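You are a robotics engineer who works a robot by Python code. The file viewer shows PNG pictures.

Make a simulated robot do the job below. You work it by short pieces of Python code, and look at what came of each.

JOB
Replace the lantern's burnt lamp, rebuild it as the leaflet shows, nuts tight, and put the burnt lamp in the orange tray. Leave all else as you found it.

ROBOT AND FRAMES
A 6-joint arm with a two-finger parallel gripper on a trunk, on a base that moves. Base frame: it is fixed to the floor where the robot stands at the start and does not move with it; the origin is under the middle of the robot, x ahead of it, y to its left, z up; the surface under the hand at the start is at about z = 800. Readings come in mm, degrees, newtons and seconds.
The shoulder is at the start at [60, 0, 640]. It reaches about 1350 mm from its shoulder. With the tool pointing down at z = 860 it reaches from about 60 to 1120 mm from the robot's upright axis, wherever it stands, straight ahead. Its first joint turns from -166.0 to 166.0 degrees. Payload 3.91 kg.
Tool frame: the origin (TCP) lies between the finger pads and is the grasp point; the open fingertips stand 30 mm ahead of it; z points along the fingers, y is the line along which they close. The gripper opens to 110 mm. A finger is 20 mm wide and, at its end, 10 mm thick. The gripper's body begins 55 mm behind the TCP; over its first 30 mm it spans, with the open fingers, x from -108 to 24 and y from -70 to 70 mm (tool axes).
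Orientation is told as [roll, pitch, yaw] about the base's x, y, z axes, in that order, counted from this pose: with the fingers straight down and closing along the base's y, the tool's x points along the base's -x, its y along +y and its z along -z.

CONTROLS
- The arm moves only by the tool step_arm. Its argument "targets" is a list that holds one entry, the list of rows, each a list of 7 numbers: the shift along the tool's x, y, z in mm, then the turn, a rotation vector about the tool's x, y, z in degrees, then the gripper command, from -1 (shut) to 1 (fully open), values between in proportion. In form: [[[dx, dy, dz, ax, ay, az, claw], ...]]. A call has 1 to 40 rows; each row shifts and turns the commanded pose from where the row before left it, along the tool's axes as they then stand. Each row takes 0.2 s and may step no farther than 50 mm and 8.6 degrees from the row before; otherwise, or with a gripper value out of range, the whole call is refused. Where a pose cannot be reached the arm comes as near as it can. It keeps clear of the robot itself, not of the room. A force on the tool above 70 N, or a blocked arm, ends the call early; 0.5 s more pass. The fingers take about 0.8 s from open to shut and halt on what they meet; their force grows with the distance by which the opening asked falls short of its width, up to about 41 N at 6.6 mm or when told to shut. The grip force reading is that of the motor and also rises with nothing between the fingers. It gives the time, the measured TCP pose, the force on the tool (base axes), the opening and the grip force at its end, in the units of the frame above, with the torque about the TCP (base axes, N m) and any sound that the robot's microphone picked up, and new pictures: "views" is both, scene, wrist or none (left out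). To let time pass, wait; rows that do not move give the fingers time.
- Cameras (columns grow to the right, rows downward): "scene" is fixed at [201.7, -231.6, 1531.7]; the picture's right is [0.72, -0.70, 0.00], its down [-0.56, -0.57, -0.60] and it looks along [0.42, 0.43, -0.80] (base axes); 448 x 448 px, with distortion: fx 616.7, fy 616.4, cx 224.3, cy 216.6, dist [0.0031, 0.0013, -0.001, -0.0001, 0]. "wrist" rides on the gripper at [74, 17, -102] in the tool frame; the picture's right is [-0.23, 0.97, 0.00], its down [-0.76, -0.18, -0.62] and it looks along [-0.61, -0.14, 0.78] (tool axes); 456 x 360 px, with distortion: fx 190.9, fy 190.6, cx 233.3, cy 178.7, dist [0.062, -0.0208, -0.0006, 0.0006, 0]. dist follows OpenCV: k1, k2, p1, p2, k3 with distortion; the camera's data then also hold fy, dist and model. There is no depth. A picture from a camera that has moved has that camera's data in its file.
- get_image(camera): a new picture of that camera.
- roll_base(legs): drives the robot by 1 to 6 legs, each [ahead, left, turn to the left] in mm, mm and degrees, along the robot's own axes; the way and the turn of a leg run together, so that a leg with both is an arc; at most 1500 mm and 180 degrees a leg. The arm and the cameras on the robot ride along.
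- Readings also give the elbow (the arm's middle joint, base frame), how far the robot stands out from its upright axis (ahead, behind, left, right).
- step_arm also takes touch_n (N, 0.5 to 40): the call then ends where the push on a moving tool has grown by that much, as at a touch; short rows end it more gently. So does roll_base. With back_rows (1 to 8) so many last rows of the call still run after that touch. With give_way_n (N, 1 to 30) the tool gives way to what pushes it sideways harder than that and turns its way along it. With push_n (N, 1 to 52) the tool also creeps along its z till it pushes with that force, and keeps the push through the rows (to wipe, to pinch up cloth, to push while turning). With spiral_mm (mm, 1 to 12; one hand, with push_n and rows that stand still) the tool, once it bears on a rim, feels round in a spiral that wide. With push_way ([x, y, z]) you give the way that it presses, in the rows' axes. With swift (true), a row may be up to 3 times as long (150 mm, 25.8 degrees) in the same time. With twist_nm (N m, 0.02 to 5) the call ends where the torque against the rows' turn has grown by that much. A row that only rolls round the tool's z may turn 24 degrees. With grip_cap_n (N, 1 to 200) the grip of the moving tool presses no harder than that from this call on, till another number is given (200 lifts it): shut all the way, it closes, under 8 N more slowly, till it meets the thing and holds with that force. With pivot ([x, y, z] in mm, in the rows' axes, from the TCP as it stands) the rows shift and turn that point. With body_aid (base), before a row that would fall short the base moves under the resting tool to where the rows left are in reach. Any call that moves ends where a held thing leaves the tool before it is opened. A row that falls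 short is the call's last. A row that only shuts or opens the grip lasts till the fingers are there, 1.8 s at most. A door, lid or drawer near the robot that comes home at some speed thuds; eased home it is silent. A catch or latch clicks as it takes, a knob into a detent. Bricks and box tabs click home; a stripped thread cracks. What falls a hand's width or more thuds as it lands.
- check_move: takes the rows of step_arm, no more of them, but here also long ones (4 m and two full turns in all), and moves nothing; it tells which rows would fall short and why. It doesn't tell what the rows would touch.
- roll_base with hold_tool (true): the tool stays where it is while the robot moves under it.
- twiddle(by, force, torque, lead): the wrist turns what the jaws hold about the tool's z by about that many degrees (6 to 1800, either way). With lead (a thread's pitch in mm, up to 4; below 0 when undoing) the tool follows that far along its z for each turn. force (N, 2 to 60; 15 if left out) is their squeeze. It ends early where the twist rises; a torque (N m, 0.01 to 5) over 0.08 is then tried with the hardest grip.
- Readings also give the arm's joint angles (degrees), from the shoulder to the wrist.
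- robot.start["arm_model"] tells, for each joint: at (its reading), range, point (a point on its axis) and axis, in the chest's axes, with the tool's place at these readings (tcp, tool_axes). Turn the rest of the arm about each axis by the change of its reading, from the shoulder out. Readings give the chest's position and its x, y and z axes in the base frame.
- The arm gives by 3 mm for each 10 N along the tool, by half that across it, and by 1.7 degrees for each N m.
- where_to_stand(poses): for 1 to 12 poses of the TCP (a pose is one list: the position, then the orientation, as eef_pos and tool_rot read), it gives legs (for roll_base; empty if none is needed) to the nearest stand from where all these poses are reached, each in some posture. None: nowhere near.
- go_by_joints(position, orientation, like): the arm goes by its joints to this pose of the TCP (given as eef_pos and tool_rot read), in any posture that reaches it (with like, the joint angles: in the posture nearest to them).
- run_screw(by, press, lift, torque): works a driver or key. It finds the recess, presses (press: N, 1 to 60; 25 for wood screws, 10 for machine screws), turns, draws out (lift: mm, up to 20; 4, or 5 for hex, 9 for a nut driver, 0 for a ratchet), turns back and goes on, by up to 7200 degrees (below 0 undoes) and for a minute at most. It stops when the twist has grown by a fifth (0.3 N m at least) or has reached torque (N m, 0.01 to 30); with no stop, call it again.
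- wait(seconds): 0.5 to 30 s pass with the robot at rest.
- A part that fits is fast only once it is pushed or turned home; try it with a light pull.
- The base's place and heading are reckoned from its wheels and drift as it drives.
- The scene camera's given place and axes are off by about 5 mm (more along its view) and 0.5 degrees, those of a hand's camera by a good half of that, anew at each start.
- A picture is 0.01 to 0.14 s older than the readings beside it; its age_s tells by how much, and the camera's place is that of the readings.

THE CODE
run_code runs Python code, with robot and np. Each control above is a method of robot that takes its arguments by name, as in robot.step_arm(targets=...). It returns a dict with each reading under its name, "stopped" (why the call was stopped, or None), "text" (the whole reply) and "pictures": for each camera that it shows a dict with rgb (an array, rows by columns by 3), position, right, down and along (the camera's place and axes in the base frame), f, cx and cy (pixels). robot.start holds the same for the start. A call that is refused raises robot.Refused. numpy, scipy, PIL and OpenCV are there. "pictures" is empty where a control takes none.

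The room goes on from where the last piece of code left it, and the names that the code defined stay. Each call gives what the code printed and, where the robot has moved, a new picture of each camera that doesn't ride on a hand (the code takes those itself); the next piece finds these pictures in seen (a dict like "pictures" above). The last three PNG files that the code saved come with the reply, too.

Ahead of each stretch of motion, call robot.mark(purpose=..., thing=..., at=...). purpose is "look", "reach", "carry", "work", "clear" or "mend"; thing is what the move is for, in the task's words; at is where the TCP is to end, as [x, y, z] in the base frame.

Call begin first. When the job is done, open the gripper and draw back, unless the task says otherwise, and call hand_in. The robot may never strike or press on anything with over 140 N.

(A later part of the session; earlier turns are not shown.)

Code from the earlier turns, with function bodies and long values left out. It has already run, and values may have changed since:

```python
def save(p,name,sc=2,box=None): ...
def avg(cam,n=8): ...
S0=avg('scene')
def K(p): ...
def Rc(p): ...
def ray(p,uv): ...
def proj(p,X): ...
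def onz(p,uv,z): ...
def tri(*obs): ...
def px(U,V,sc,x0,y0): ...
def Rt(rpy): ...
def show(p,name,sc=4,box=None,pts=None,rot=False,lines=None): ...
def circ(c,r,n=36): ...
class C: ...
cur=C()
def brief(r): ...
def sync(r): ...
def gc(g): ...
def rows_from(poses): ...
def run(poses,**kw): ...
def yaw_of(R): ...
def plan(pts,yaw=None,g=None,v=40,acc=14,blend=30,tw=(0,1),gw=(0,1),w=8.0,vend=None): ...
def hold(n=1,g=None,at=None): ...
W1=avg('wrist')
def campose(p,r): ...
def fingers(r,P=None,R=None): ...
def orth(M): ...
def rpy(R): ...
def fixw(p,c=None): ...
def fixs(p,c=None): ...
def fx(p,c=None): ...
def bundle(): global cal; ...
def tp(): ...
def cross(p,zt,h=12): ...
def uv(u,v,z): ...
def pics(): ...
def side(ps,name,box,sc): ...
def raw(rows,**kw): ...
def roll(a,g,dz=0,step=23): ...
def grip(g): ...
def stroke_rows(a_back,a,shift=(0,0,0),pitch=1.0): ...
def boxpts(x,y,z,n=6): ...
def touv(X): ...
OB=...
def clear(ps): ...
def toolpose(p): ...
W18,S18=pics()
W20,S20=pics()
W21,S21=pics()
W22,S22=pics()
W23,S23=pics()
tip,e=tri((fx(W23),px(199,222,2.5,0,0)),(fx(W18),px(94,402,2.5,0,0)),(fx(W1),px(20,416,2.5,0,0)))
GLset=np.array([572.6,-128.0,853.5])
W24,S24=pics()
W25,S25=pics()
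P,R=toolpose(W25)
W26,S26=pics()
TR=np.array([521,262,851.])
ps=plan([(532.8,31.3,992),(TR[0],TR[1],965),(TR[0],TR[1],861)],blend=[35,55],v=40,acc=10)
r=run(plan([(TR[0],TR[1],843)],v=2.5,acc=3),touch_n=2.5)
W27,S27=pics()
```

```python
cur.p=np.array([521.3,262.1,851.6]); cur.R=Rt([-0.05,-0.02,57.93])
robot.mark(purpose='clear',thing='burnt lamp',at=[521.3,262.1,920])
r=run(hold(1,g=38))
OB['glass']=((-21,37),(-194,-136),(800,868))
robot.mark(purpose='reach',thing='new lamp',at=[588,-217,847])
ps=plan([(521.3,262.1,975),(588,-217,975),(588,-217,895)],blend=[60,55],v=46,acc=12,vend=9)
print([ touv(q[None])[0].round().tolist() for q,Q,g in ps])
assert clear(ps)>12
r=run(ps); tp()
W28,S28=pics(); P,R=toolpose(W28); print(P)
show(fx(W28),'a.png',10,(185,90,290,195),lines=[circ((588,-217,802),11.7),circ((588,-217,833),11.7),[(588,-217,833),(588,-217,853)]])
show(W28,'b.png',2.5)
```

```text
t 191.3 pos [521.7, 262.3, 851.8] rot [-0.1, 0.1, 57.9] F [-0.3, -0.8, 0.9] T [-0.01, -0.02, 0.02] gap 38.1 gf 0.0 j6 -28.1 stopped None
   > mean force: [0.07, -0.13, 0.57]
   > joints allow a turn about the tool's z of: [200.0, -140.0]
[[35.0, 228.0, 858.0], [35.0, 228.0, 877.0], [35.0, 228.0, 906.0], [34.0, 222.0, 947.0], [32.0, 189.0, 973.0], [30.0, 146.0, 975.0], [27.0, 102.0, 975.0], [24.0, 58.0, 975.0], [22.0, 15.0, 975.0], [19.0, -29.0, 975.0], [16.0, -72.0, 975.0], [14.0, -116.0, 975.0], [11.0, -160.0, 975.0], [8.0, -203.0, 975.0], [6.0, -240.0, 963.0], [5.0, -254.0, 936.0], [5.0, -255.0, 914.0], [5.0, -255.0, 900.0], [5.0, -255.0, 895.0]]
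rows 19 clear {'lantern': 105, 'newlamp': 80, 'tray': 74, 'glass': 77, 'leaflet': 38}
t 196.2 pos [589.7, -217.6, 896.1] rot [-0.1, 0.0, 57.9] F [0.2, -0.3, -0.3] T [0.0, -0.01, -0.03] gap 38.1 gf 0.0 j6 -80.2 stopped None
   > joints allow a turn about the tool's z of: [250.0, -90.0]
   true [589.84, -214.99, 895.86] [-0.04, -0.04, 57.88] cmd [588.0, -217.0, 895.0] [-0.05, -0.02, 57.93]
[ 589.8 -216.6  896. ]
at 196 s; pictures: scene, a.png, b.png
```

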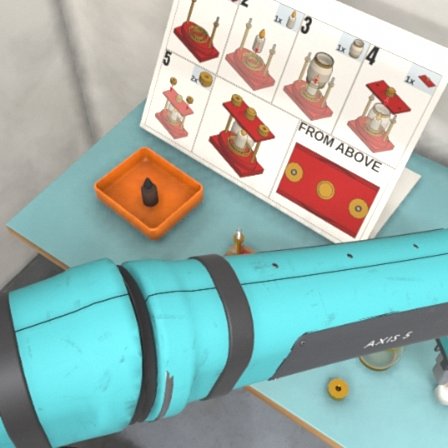

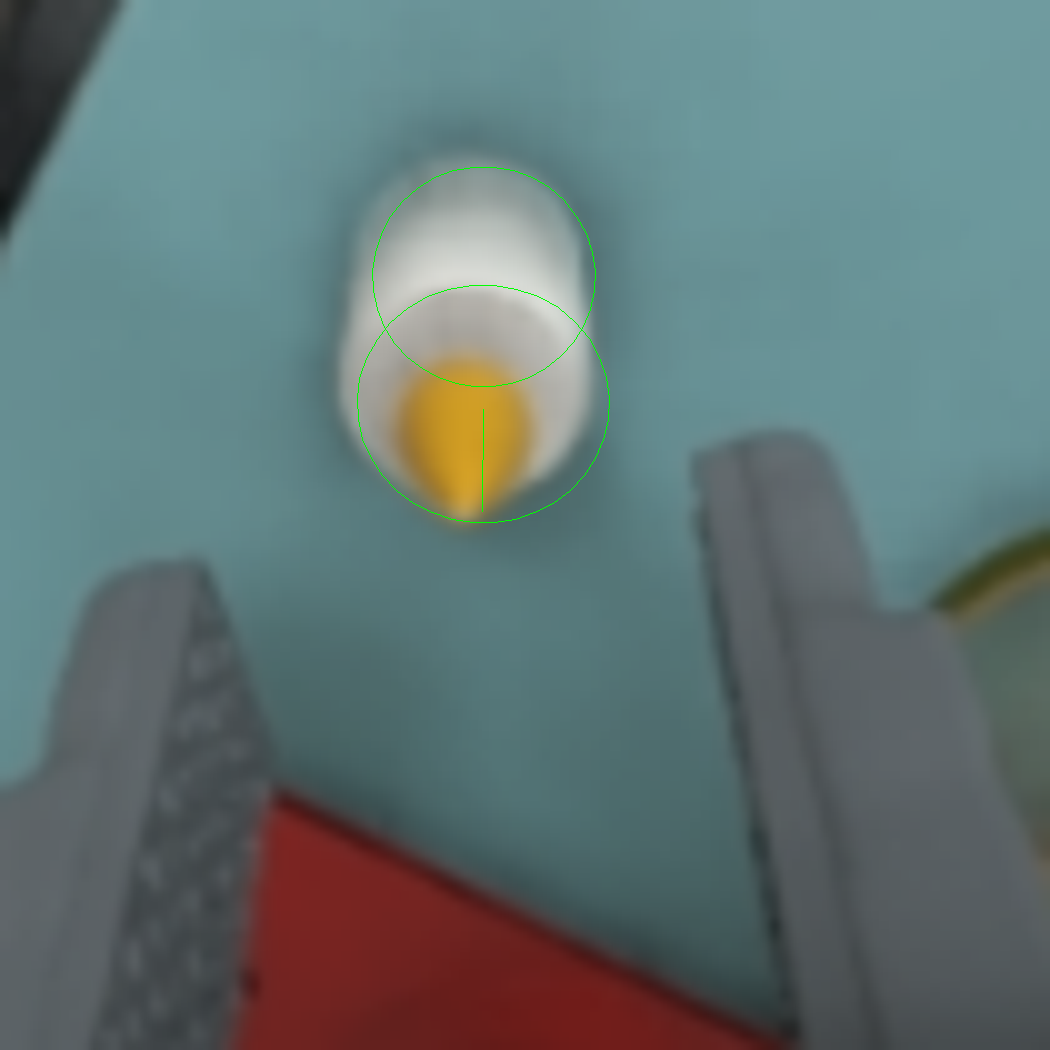

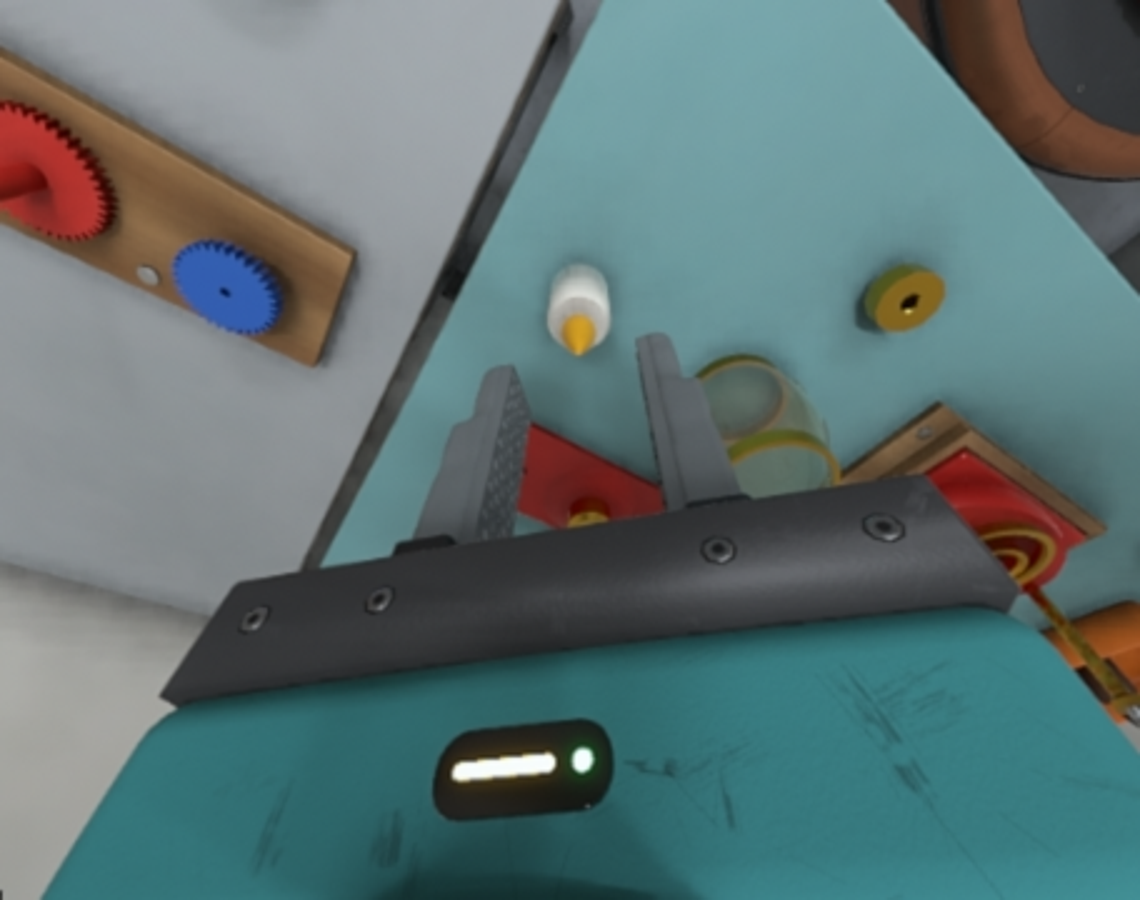

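```python
X=onz(fx(W28),px(467,271,10,185,90),802); print(X,X-P)
q=np.r_[cur.p[:2]+(X-P)[:2]+[0.4,0],846.3]
ps=plan([q],g=32,v=18,acc=8,vend=6); ps+=hold(2,g=0,at=ps[-1])
r=run(ps,grip_cap_n=15); tp()
W29,S29=pics()
show(fx(W29),'a.png',8,(165,75,300,210),lines=cross(W29,15)+cross(W29,45)[2:])
if 21<r['finger_gap']<26:
    robot.mark(purpose='carry',thing='new lamp',at=[532.3,31.6,880])
    ps=plan([(q[0],q[1],985),(531.9,31.5,992),(531.9,31.5,893)],blend=[55,35],v=40,acc=10,vend=7)
    print([ touv(q[None])[0].round().tolist() for q,Q,g in ps])
    assert clear(ps)>12
    r=run(ps); tp()
    W30,S30=pics(); P,R=toolpose(W30); print(P)
    show(fx(W30),'b.png',8,(165,75,300,210),lines=cross(W30,45,11.7)[2:]+cross(W30,P[2]-839,13.5)[2:]+cross(W30,P[2]-839,27.3)[2:])
    show(fx(S30),'c.png',7,(190,190,345,345))
```

```text
[ 588.5 -219.   802. ] [ -1.3  -2.5 -94. ]
t 199.1 pos [587.1, -218.8, 846.0] rot [0.2, 0.1, 57.9] F [0.5, -0.1, 1.1] T [0.0, 0.03, 0.0] gap 23.0 gf 12.4 j6 -80.4 stopped None
   > mean force: [-0.02, 0.15, 1.34]
   > joints allow a turn about the tool's z of: [250.0, -90.0]
   true [588.54, -219.13, 846.18] [0.21, 0.12, 57.85] cmd [587.11, -219.45, 846.3] [-0.05, -0.02, 57.93]
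[[4.0, -257.0, 852.0], [4.0, -257.0, 867.0], [4.0, -257.0, 891.0], [4.0, -257.0, 925.0], [4.0, -251.0, 961.0], [3.0, -223.0, 984.0], [3.0, -186.0, 987.0], [2.0, -148.0, 988.0], [1.0, -111.0, 989.0], [1.0, -74.0, 990.0], [-0.0, -36.0, 991.0], [-1.0, -5.0, 977.0], [-1.0, -0.0, 948.0], [-1.0, -0.0, 924.0], [-1.0, -0.0, 907.0], [-1.0, -0.0, 897.0], [-1.0, -0.0, 893.0]]
rows 17 clear {'lantern': 27, 'newlamp': 37, 'tray': 131, 'glass': 35, 'leaflet': 85}
t 203.6 pos [531.7, 30.3, 893.3] rot [-0.1, 0.1, 57.9] F [0.1, 0.4, 0.2] T [0.01, 0.02, 0.01] gap 23.0 gf 12.5 j6 -54.0 stopped None
   > joints allow a turn about the tool's z of: [220.0, -110.0]
   true [532.37, 32.16, 893.53] [0.03, 0.12, 57.91] cmd [531.9, 31.5, 893.0] [-0.05, -0.02, 57.93]
[532.   31.  893.4]
at 204 s; pictures: scene, a.png, b.png, c.png
```

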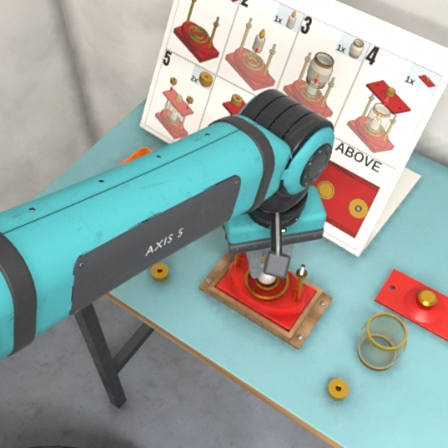

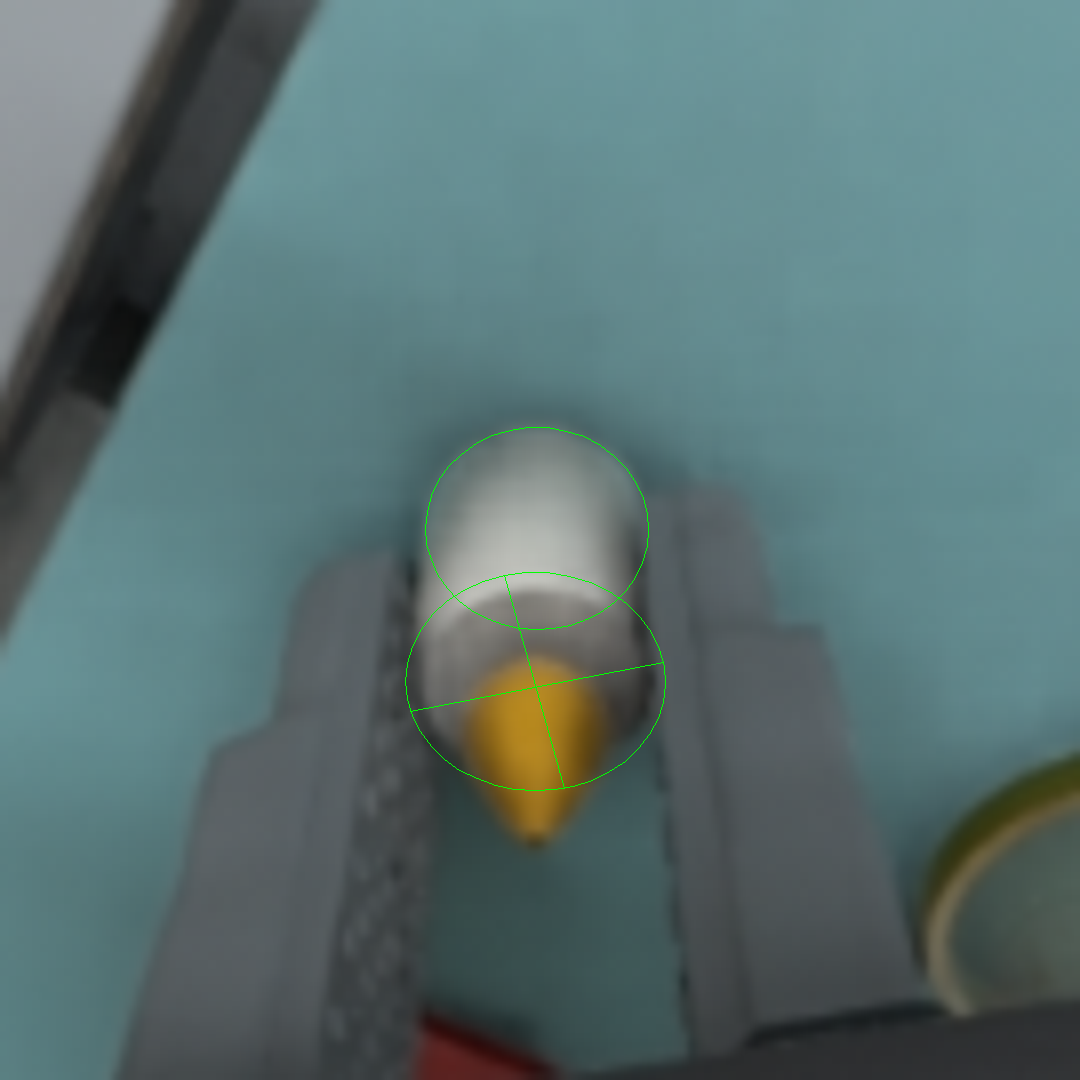

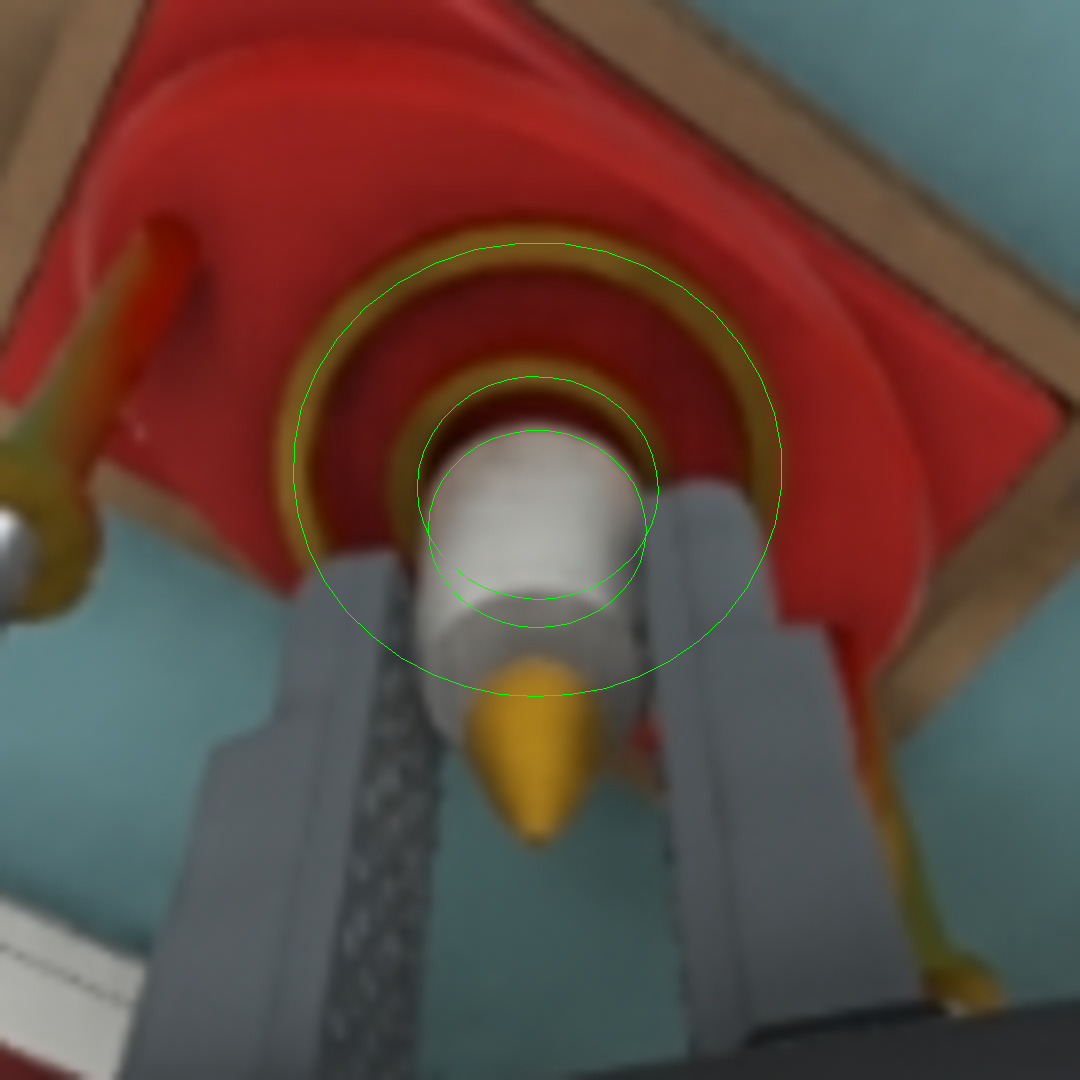

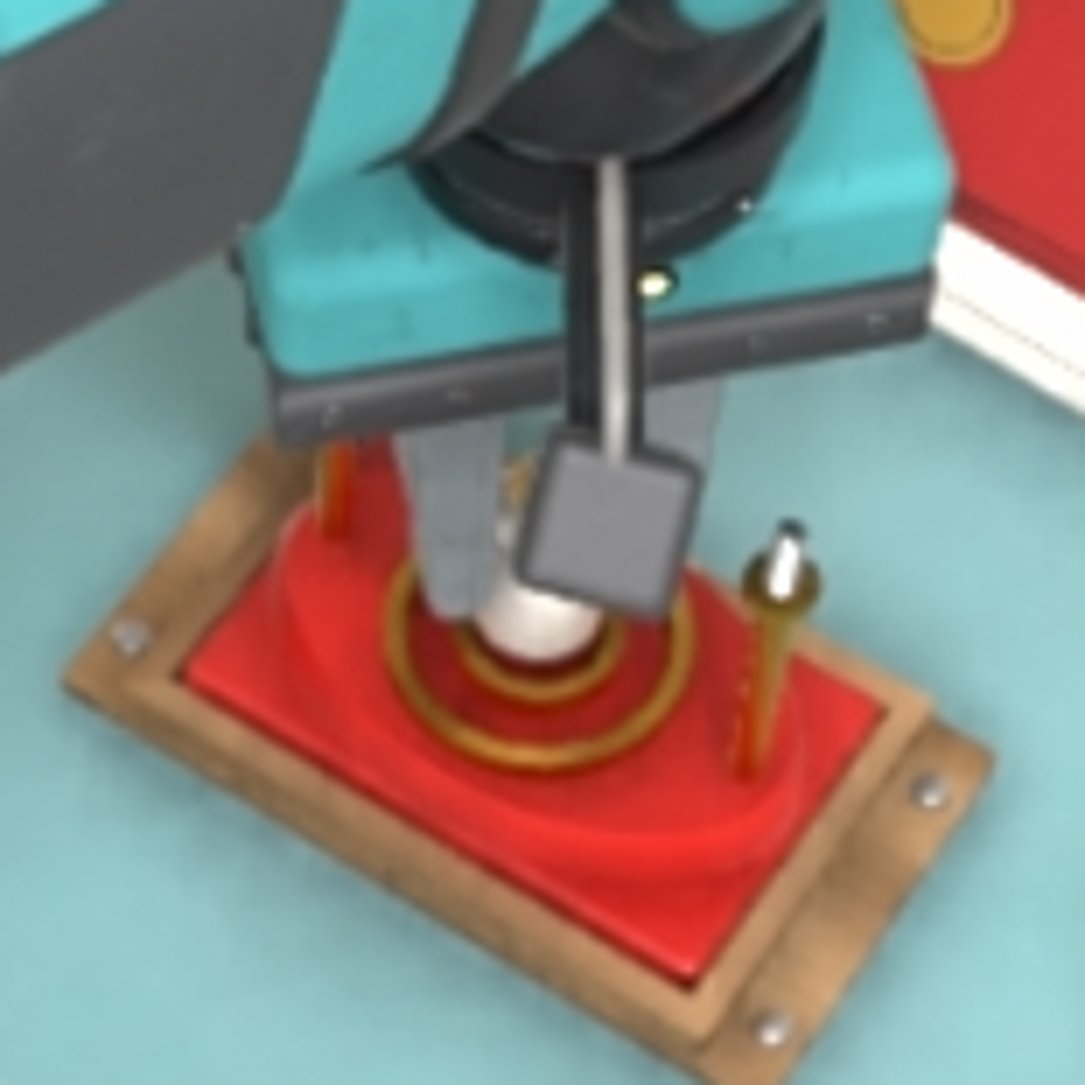

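```python
q=cur.p+cur.R@np.array([0,-0.7,0])
r=run(plan([(q[0],q[1],889),(q[0],q[1],875)],v=2.5,acc=3,blend=2),touch_n=4); tp()
W31,S31=pics(); P,R=toolpose(W31); print(P)
show(fx(W31),'b.png',8,(165,75,300,210),lines=cross(W31,P[2]-839,13.5)[2:]+cross(W31,P[2]-839,27.3)[2:])
show(fx(S31),'c.png',7,(190,190,345,345))
```

```text
t 205.4 pos [531.4, 30.3, 884.8] rot [-0.1, 0.1, 57.9] F [0.4, 0.4, 0.2] T [0.04, 0.01, 0.01] gap 23.0 gf 12.8 j6 -54.2 stopped stopped in row 7: the force on the tool changed by as much as was asked; the commanded pose now lies on the row's line, as far along as the tool got
   > joints allow a turn about the tool's z of: [220.0, -110.0]
   > stopped in row 7: the force on the tool changed by as much as was asked; the commanded pose now lies on the row's line, as far along as the tool got
   true [532.81, 30.36, 884.86] [0.0, 0.11, 57.92] cmd [531.4, 30.3, 884.8] [-0.1, 0.1, 57.9]
[532.   30.3 884.8]
at 205 s; pictures: scene, b.png, c.png
```

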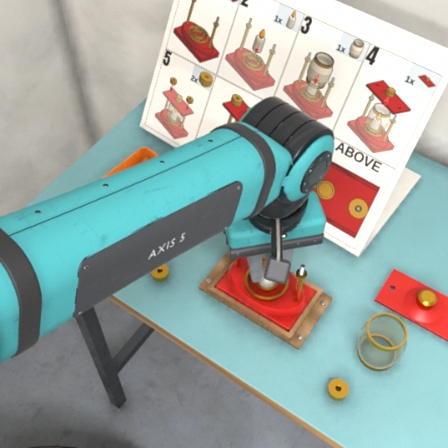

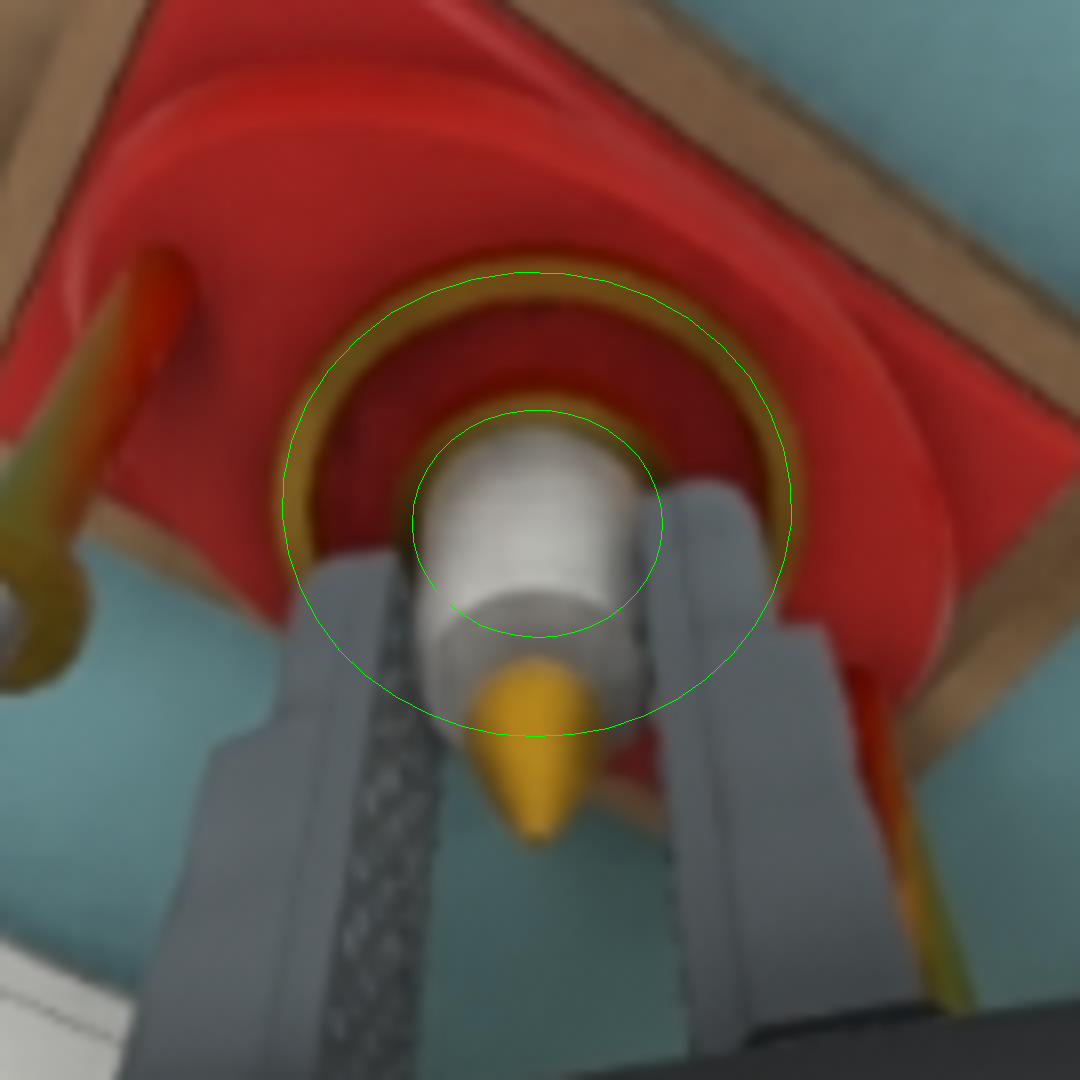

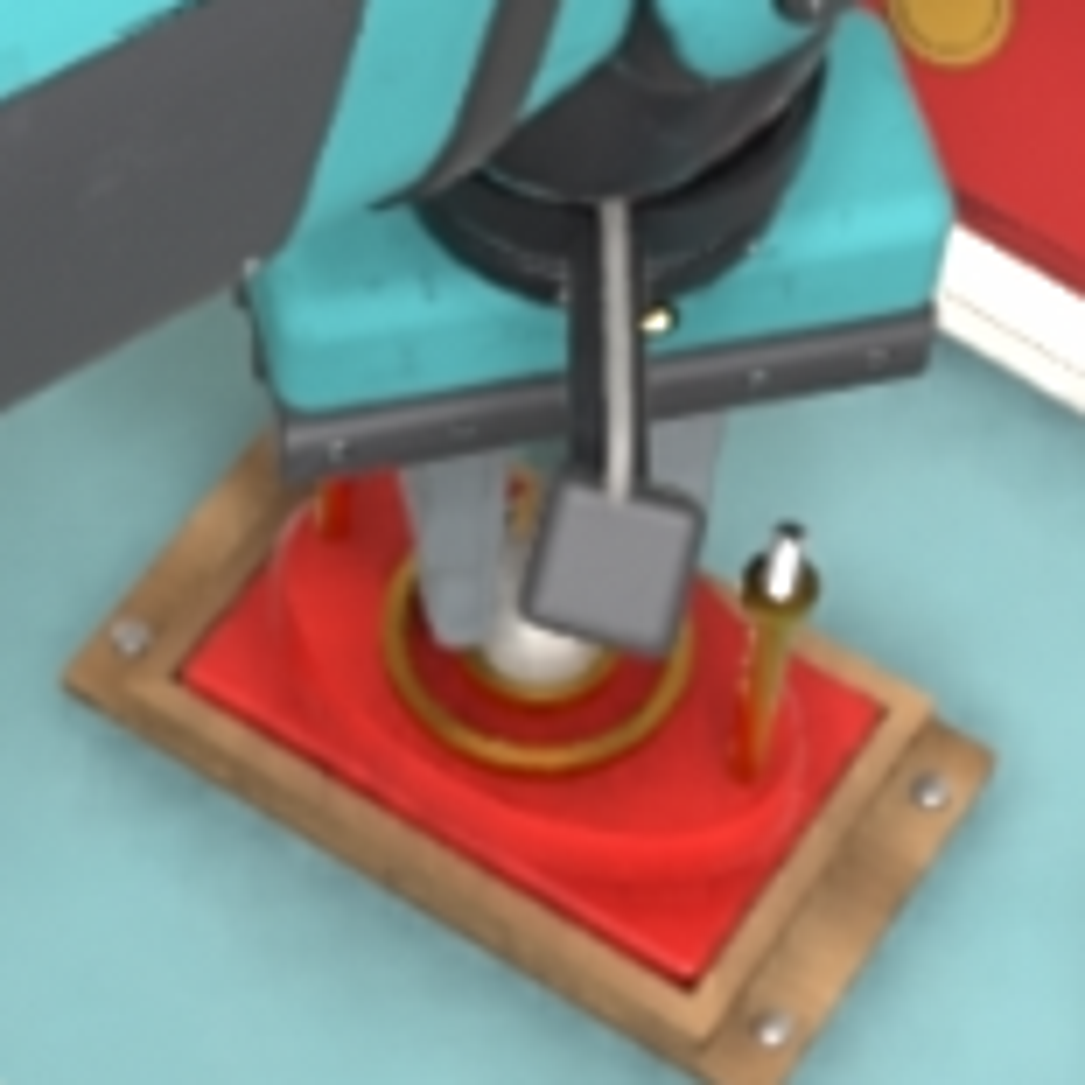

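```python
cur.p=np.array([532.2,30.6,884.8]); cur.R=Rt([-0.05,0.03,57.92])
q=cur.p+cur.R@np.array([-1.1,0,0])
r=run([(q+[0,0,0.5],cur.R,0)]+[(q+[0,0,-d],cur.R,0) for d in (0,1.5,3,4.5,6,7.5,9)],touch_n=4); tp()
W32,S32=pics(); P,R=toolpose(W32); print(P)
show(fx(W32),'b.png',8,(165,75,300,210),lines=cross(W32,P[2]-839,13.5)[2:]+cross(W32,P[2]-839,27.3)[2:])
show(fx(S32),'c.png',7,(190,190,345,345))
```

```text
t 207.8 pos [532.6, 31.4, 877.8] rot [0.2, 0.0, 57.9] F [-0.9, 2.9, -0.5] T [0.12, 0.04, -0.02] gap 23.0 gf 11.8 j6 -54.3 stopped stopped in row 8: the force on the tool changed by as much as was asked; the commanded pose now lies on the row's line, as far along as the tool got
   > joints allow a turn about the tool's z of: [220.0, -110.0]
   > stopped in row 8: the force on the tool changed by as much as was asked; the commanded pose now lies on the row's line, as far along as the tool got
   true [533.5, 29.79, 879.32] [0.22, 0.09, 57.92] cmd [532.6, 31.4, 877.8] [0.2, 0.0, 57.9]
[533.   30.8 878.4]
at 208 s; pictures: scene, b.png, c.png
```

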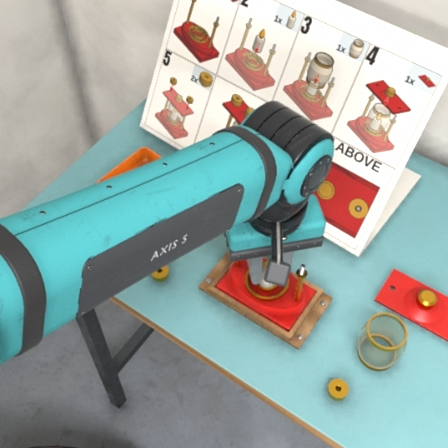

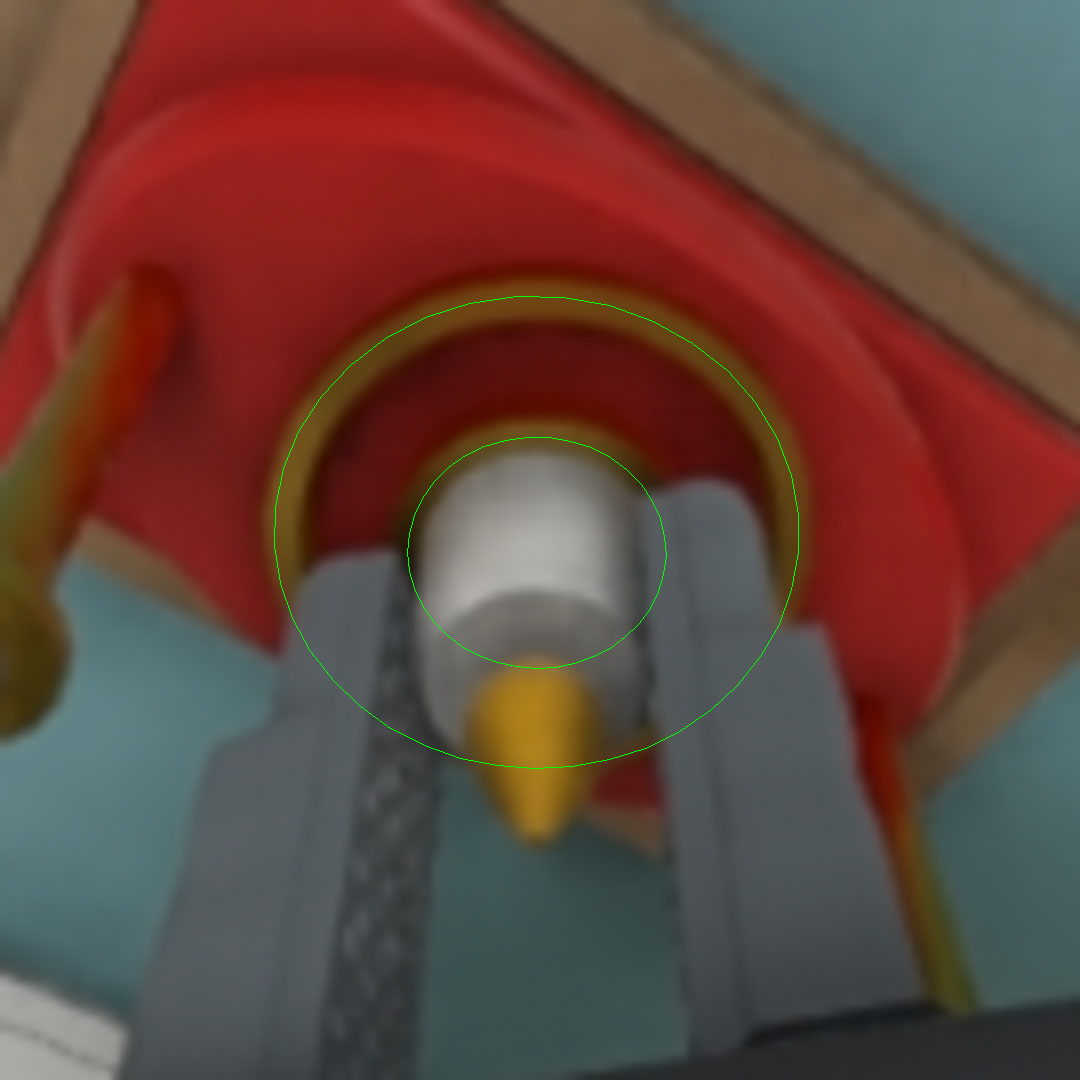

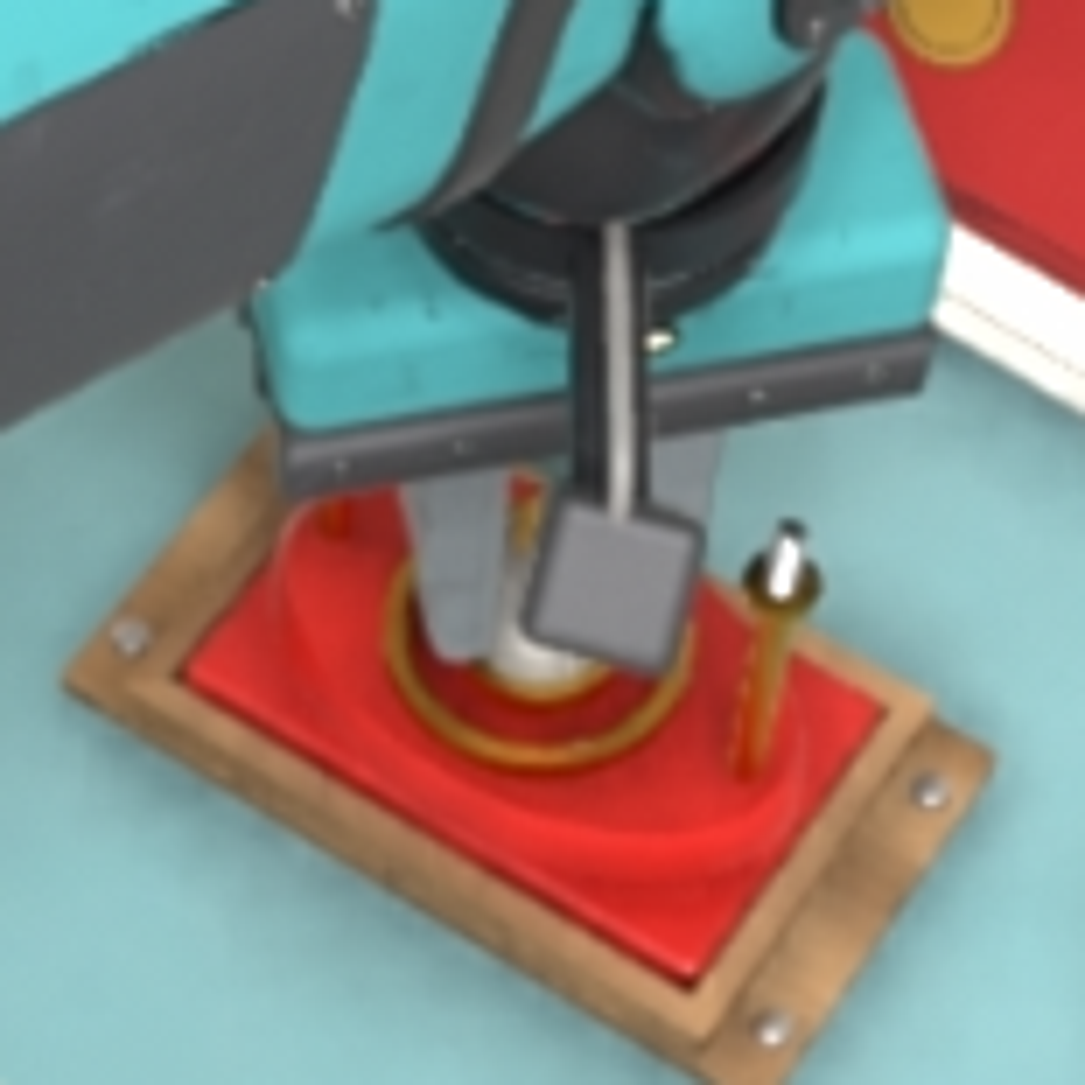

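```python
cur.p=np.array([533.1,30.6,878.4]); cur.R=Rt([0,0.03,57.92])
robot.mark(purpose='clear',thing='new lamp',at=[533,31,940])
r=run(hold(1,g=38))
robot.mark(purpose='reach',thing='glass',at=GLset.tolist())
del OB['newlamp'],OB['glass']
ps=plan([(532.8,31.2,975),(GLset[0],GLset[1],972),GLset+[0,0,-0.5]],g=70,gw=(.25,.6),blend=[28,45],v=38,acc=11,vend=7)
print([ (touv(q[None])[0].round().tolist(),round(g)) for q,Q,g in ps])
assert clear(ps)>11
r=run(ps); tp()
W33,S33=pics()
side([W23,W33],'a.png',(180,100,285,215),7)
```

```text
t 208.4 pos [533.4, 30.7, 877.5] rot [0.2, 0.1, 57.9] F [0.1, -0.6, 0.4] T [0.01, -0.01, 0.02] gap 38.2 gf 0.1 j6 -54.2 stopped None
   > mean force: [-0.55, 0.99, 0.19]
   > joints allow a turn about the tool's z of: [220.0, -110.0]
[([0.0, -1.0, 885.0], 38), ([0.0, -1.0, 901.0], 38), ([0.0, -1.0, 928.0], 38), ([0.0, -5.0, 964.0], 38), ([2.0, -37.0, 974.0], 47), ([3.0, -73.0, 974.0], 56), ([5.0, -109.0, 973.0], 66), ([7.0, -144.0, 968.0], 70), ([8.0, -164.0, 939.0], 70), ([8.0, -165.0, 909.0], 70), ([8.0, -165.0, 885.0], 70), ([8.0, -165.0, 868.0], 70), ([8.0, -165.0, 857.0], 70), ([8.0, -165.0, 853.0], 70)]
rows 14 clear {'lantern': 19, 'tray': 124, 'leaflet': 67}
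t 211.7 pos [572.0, -127.8, 853.0] rot [-0.2, -0.2, 57.9] F [0.4, -0.3, -0.8] T [0.0, 0.02, -0.01] gap 70.0 gf 0.0 j6 -72.0 stopped None
   > joints allow a turn about the tool's z of: [240.0, -100.0]
   true [572.89, -126.84, 852.06] [-0.03, -0.12, 57.91] cmd [572.6, -128.0, 853.0] [0.0, 0.03, 57.92]
at 212 s; pictures: scene, a.png
```

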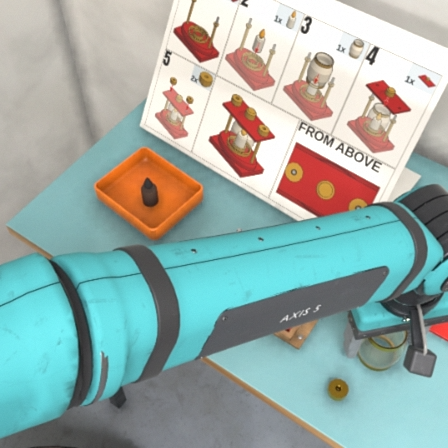

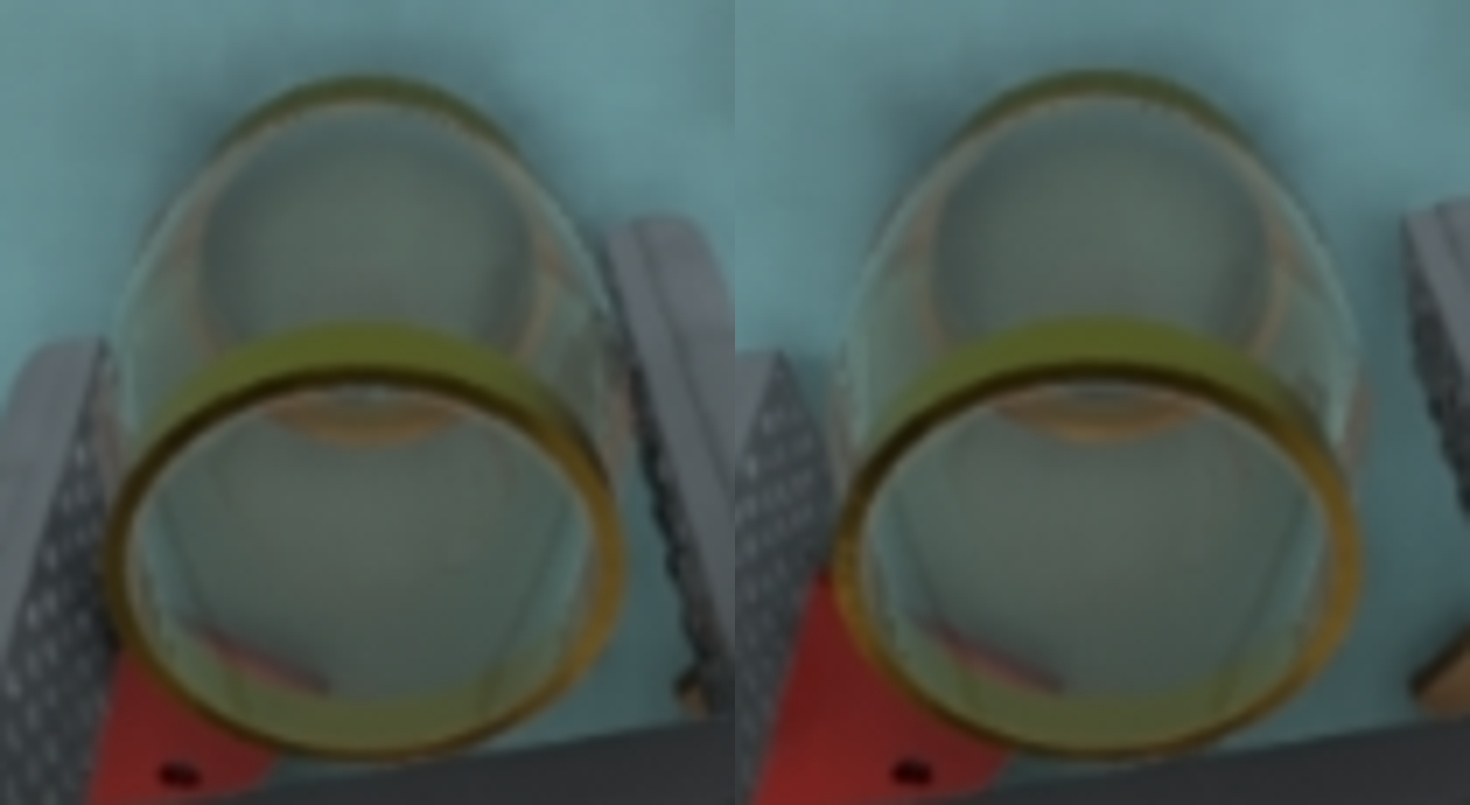

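```python
r=run(hold(2,g=0),grip_cap_n=14)
W34,S34=pics()
show(fx(W34),'a.png',8,(165,75,300,215),lines=cross(W34,51,23)[2:]+cross(W34,-12,23)[2:])
if 53<r['finger_gap']<58:
    robot.mark(purpose='carry',thing='glass',at=[532.5,31.4,886])
    ps=plan([(GLset[0],GLset[1],998),(532.5,31.4,1002),(532.5,31.4,899)],blend=[45,28],v=36,acc=9,vend=6)
    print([ touv(q[None])[0].round().tolist() for q,Q,g in ps])
    assert clear(ps)>12
    r=run(ps); tp()
    W35,S35=pics(); P,R=toolpose(W35); print(P)
    show(fx(W35),'b.png',8,(165,75,300,215),lines=cross(W35,P[2]-839,13.5)[2:]+cross(W35,P[2]-839,27.3)[2:])
    side([S22,S35],'c.png',(225,230,325,330),7)
```

```text
t 213.2 pos [572.2, -128.1, 853.1] rot [0.2, -0.2, 58.0] F [0.5, -0.5, 0.9] T [0.02, 0.01, 0.02] gap 55.9 gf 11.3 j6 -72.1 stopped None
   > mean force: [-0.17, -0.02, 0.1]
   > joints allow a turn about the tool's z of: [240.0, -100.0]
[[8.0, -165.0, 858.0], [8.0, -165.0, 872.0], [8.0, -165.0, 894.0], [8.0, -165.0, 925.0], [8.0, -164.0, 960.0], [7.0, -150.0, 990.0], [5.0, -118.0, 999.0], [4.0, -84.0, 1000.0], [2.0, -49.0, 1001.0], [1.0, -15.0, 999.0], [-0.0, -1.0, 973.0], [-0.0, -1.0, 947.0], [-0.0, -1.0, 927.0], [-0.0, -1.0, 912.0], [-0.0, -1.0, 902.0], [-0.0, -1.0, 899.0]]
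rows 16 clear {'lantern': 33, 'tray': 136, 'leaflet': 69}
t 216.9 pos [532.2, 31.8, 898.0] rot [0.1, -0.2, 58.0] F [-0.2, 0.1, -0.1] T [0.0, 0.01, 0.02] gap 55.9 gf 11.1 j6 -54.2 stopped None
   > joints allow a turn about the tool's z of: [220.0, -110.0]
   true [532.2, 31.2, 898.63] [0.14, -0.14, 57.96] cmd [532.5, 31.4, 899.0] [0.0, 0.03, 57.92]
[532.2  31.6 898.3]
at 217 s; pictures: scene, a.png, b.png, c.png
```

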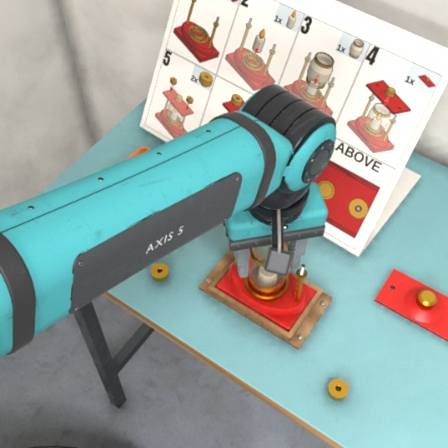

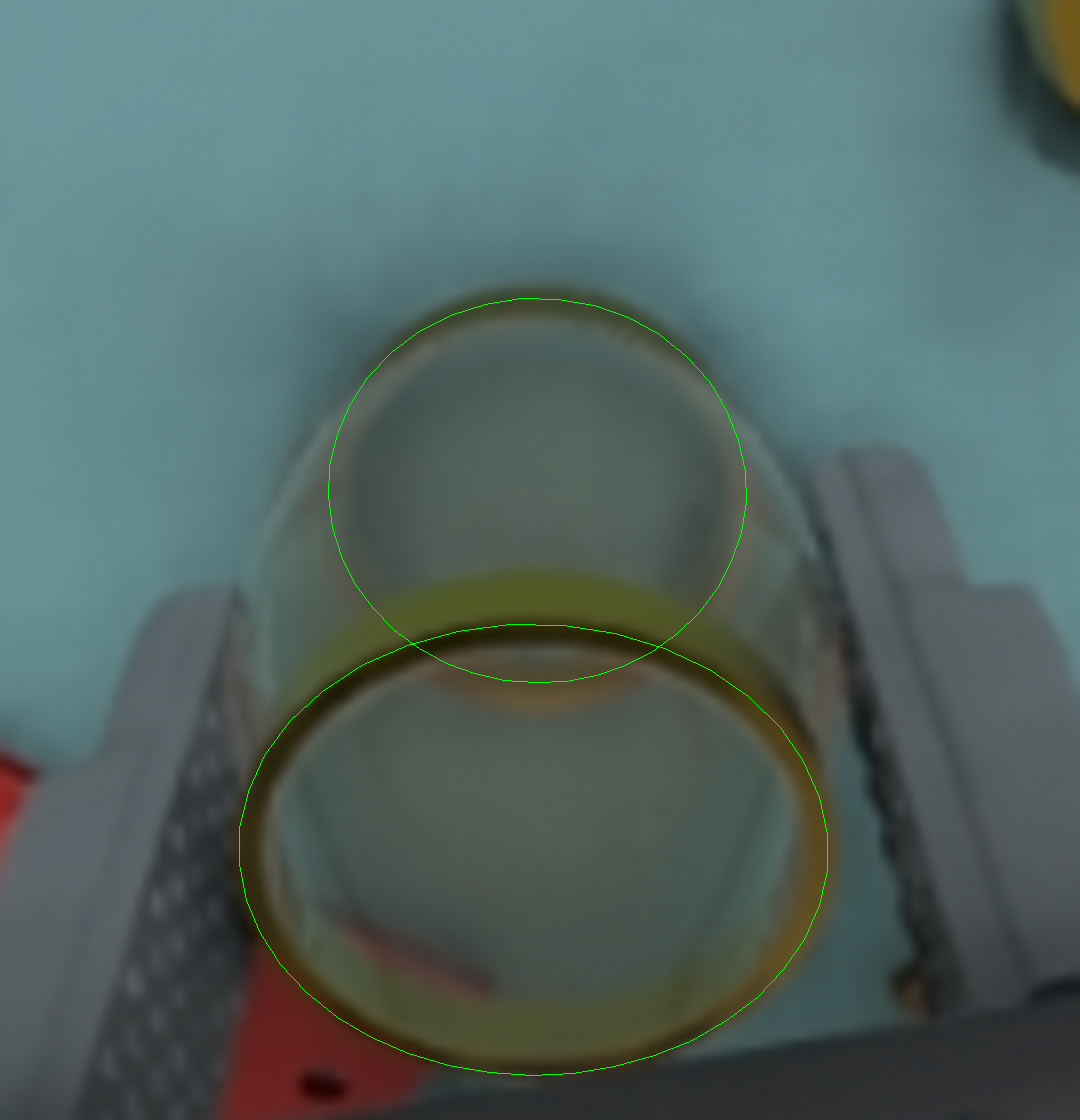

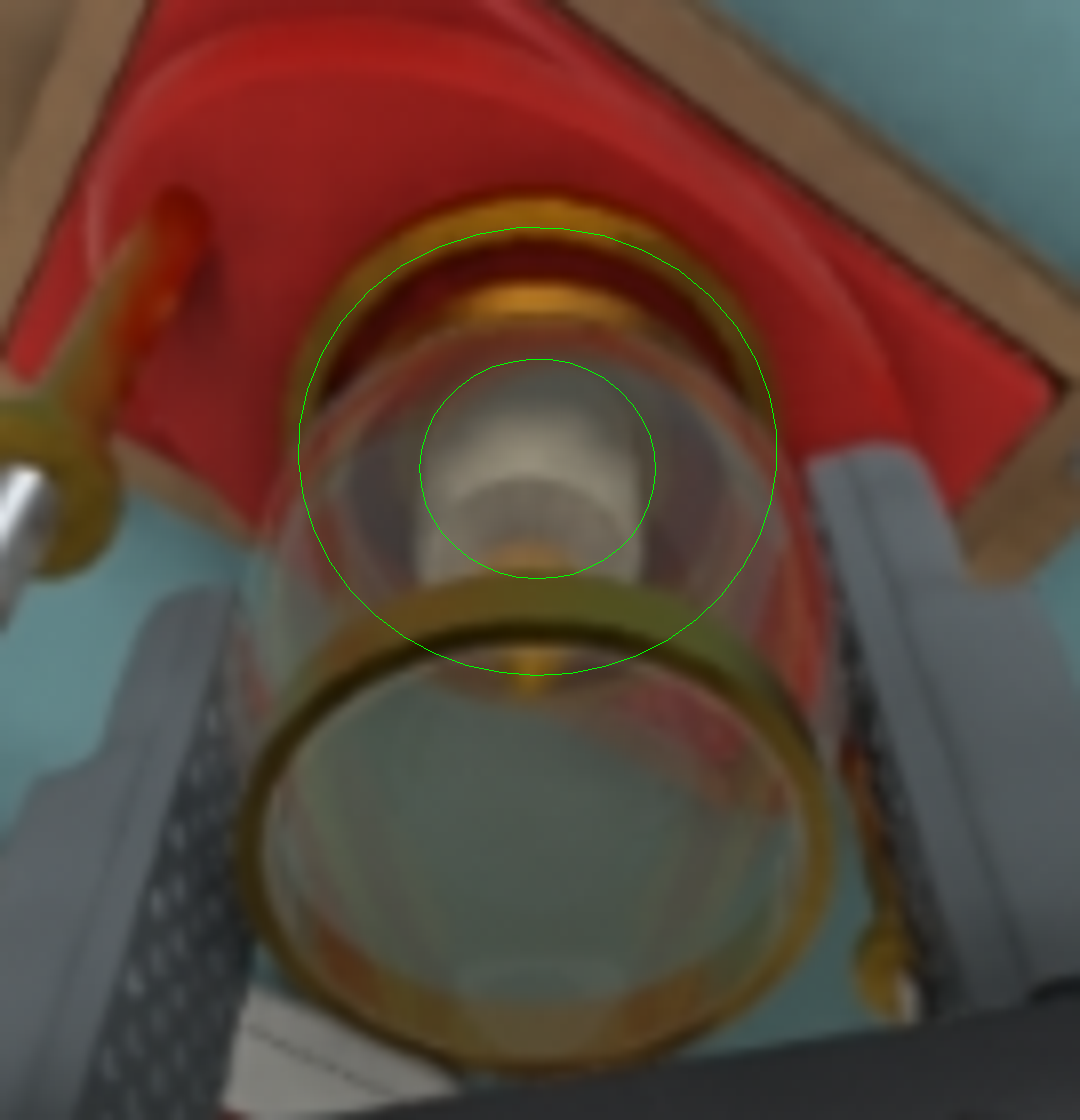

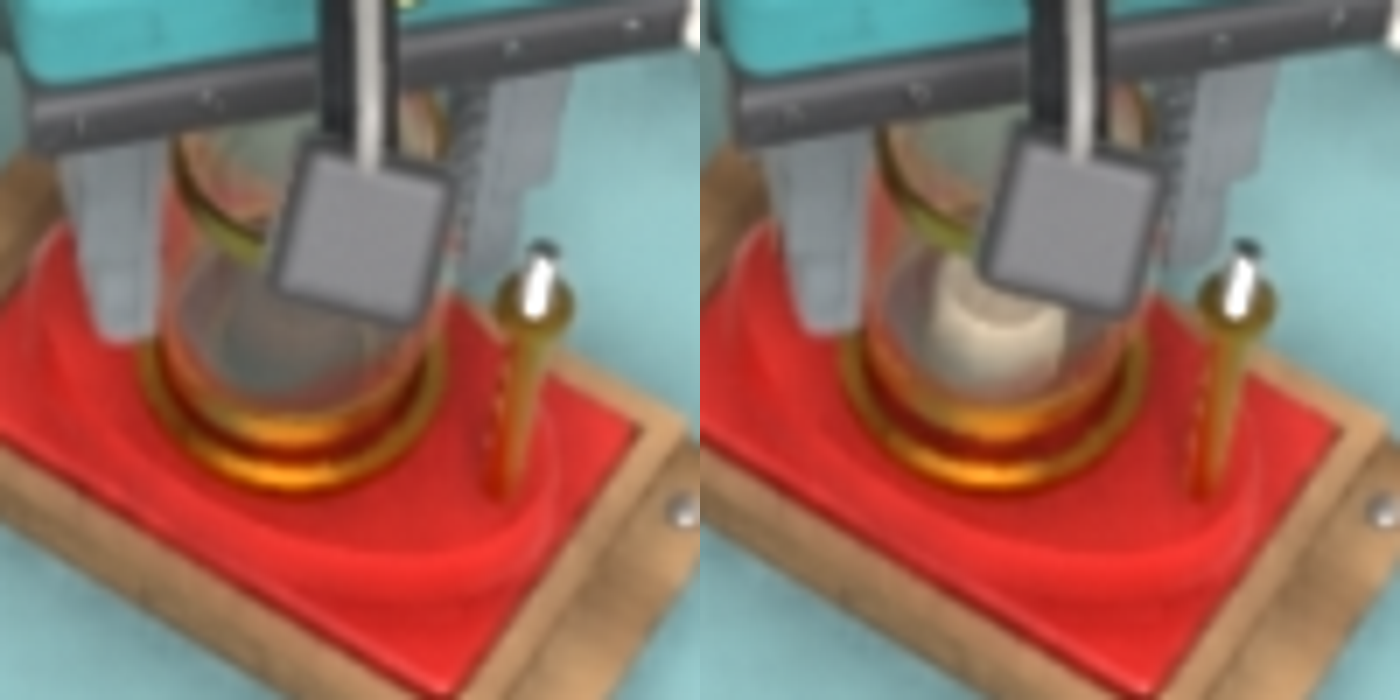

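```python
q=cur.p+cur.R@np.array([1.6,-0.2,0])
r=run(plan([(q[0],q[1],895),(q[0],q[1],881)],v=2.5,acc=3,blend=2),touch_n=3.5); tp()
W36,S36=pics(); P,R=toolpose(W36); print(P,q)
show(fx(W36),'b.png',8,(165,75,300,215),lines=cross(W36,P[2]-839,27.3)[2:])
side([S21,S36],'c.png',(225,230,325,330),7)
side([W21,W36],'a.png',(180,95,285,215),7)
```

```text
t 219.0 pos [531.6, 31.0, 885.2] rot [0.1, -0.2, 58.0] F [-0.3, -0.2, 1.2] T [0.03, -0.03, 0.01] gap 55.9 gf 12.0 j6 -54.2 stopped stopped in row 8: the force on the tool changed by as much as was asked; the commanded pose now lies on the row's line, as far along as the tool got
   > joints allow a turn about the tool's z of: [220.0, -110.0]
   > stopped in row 8: the force on the tool changed by as much as was asked; the commanded pose now lies on the row's line, as far along as the tool got
   true [532.69, 31.85, 886.25] [0.12, -0.15, 57.9] cmd [531.6, 31.0, 885.2] [0.1, -0.2, 58.0]
[532.   31.3 885.6] [531.8  29.9 899. ]
at 219 s; pictures: scene, b.png, c.png, a.png
```

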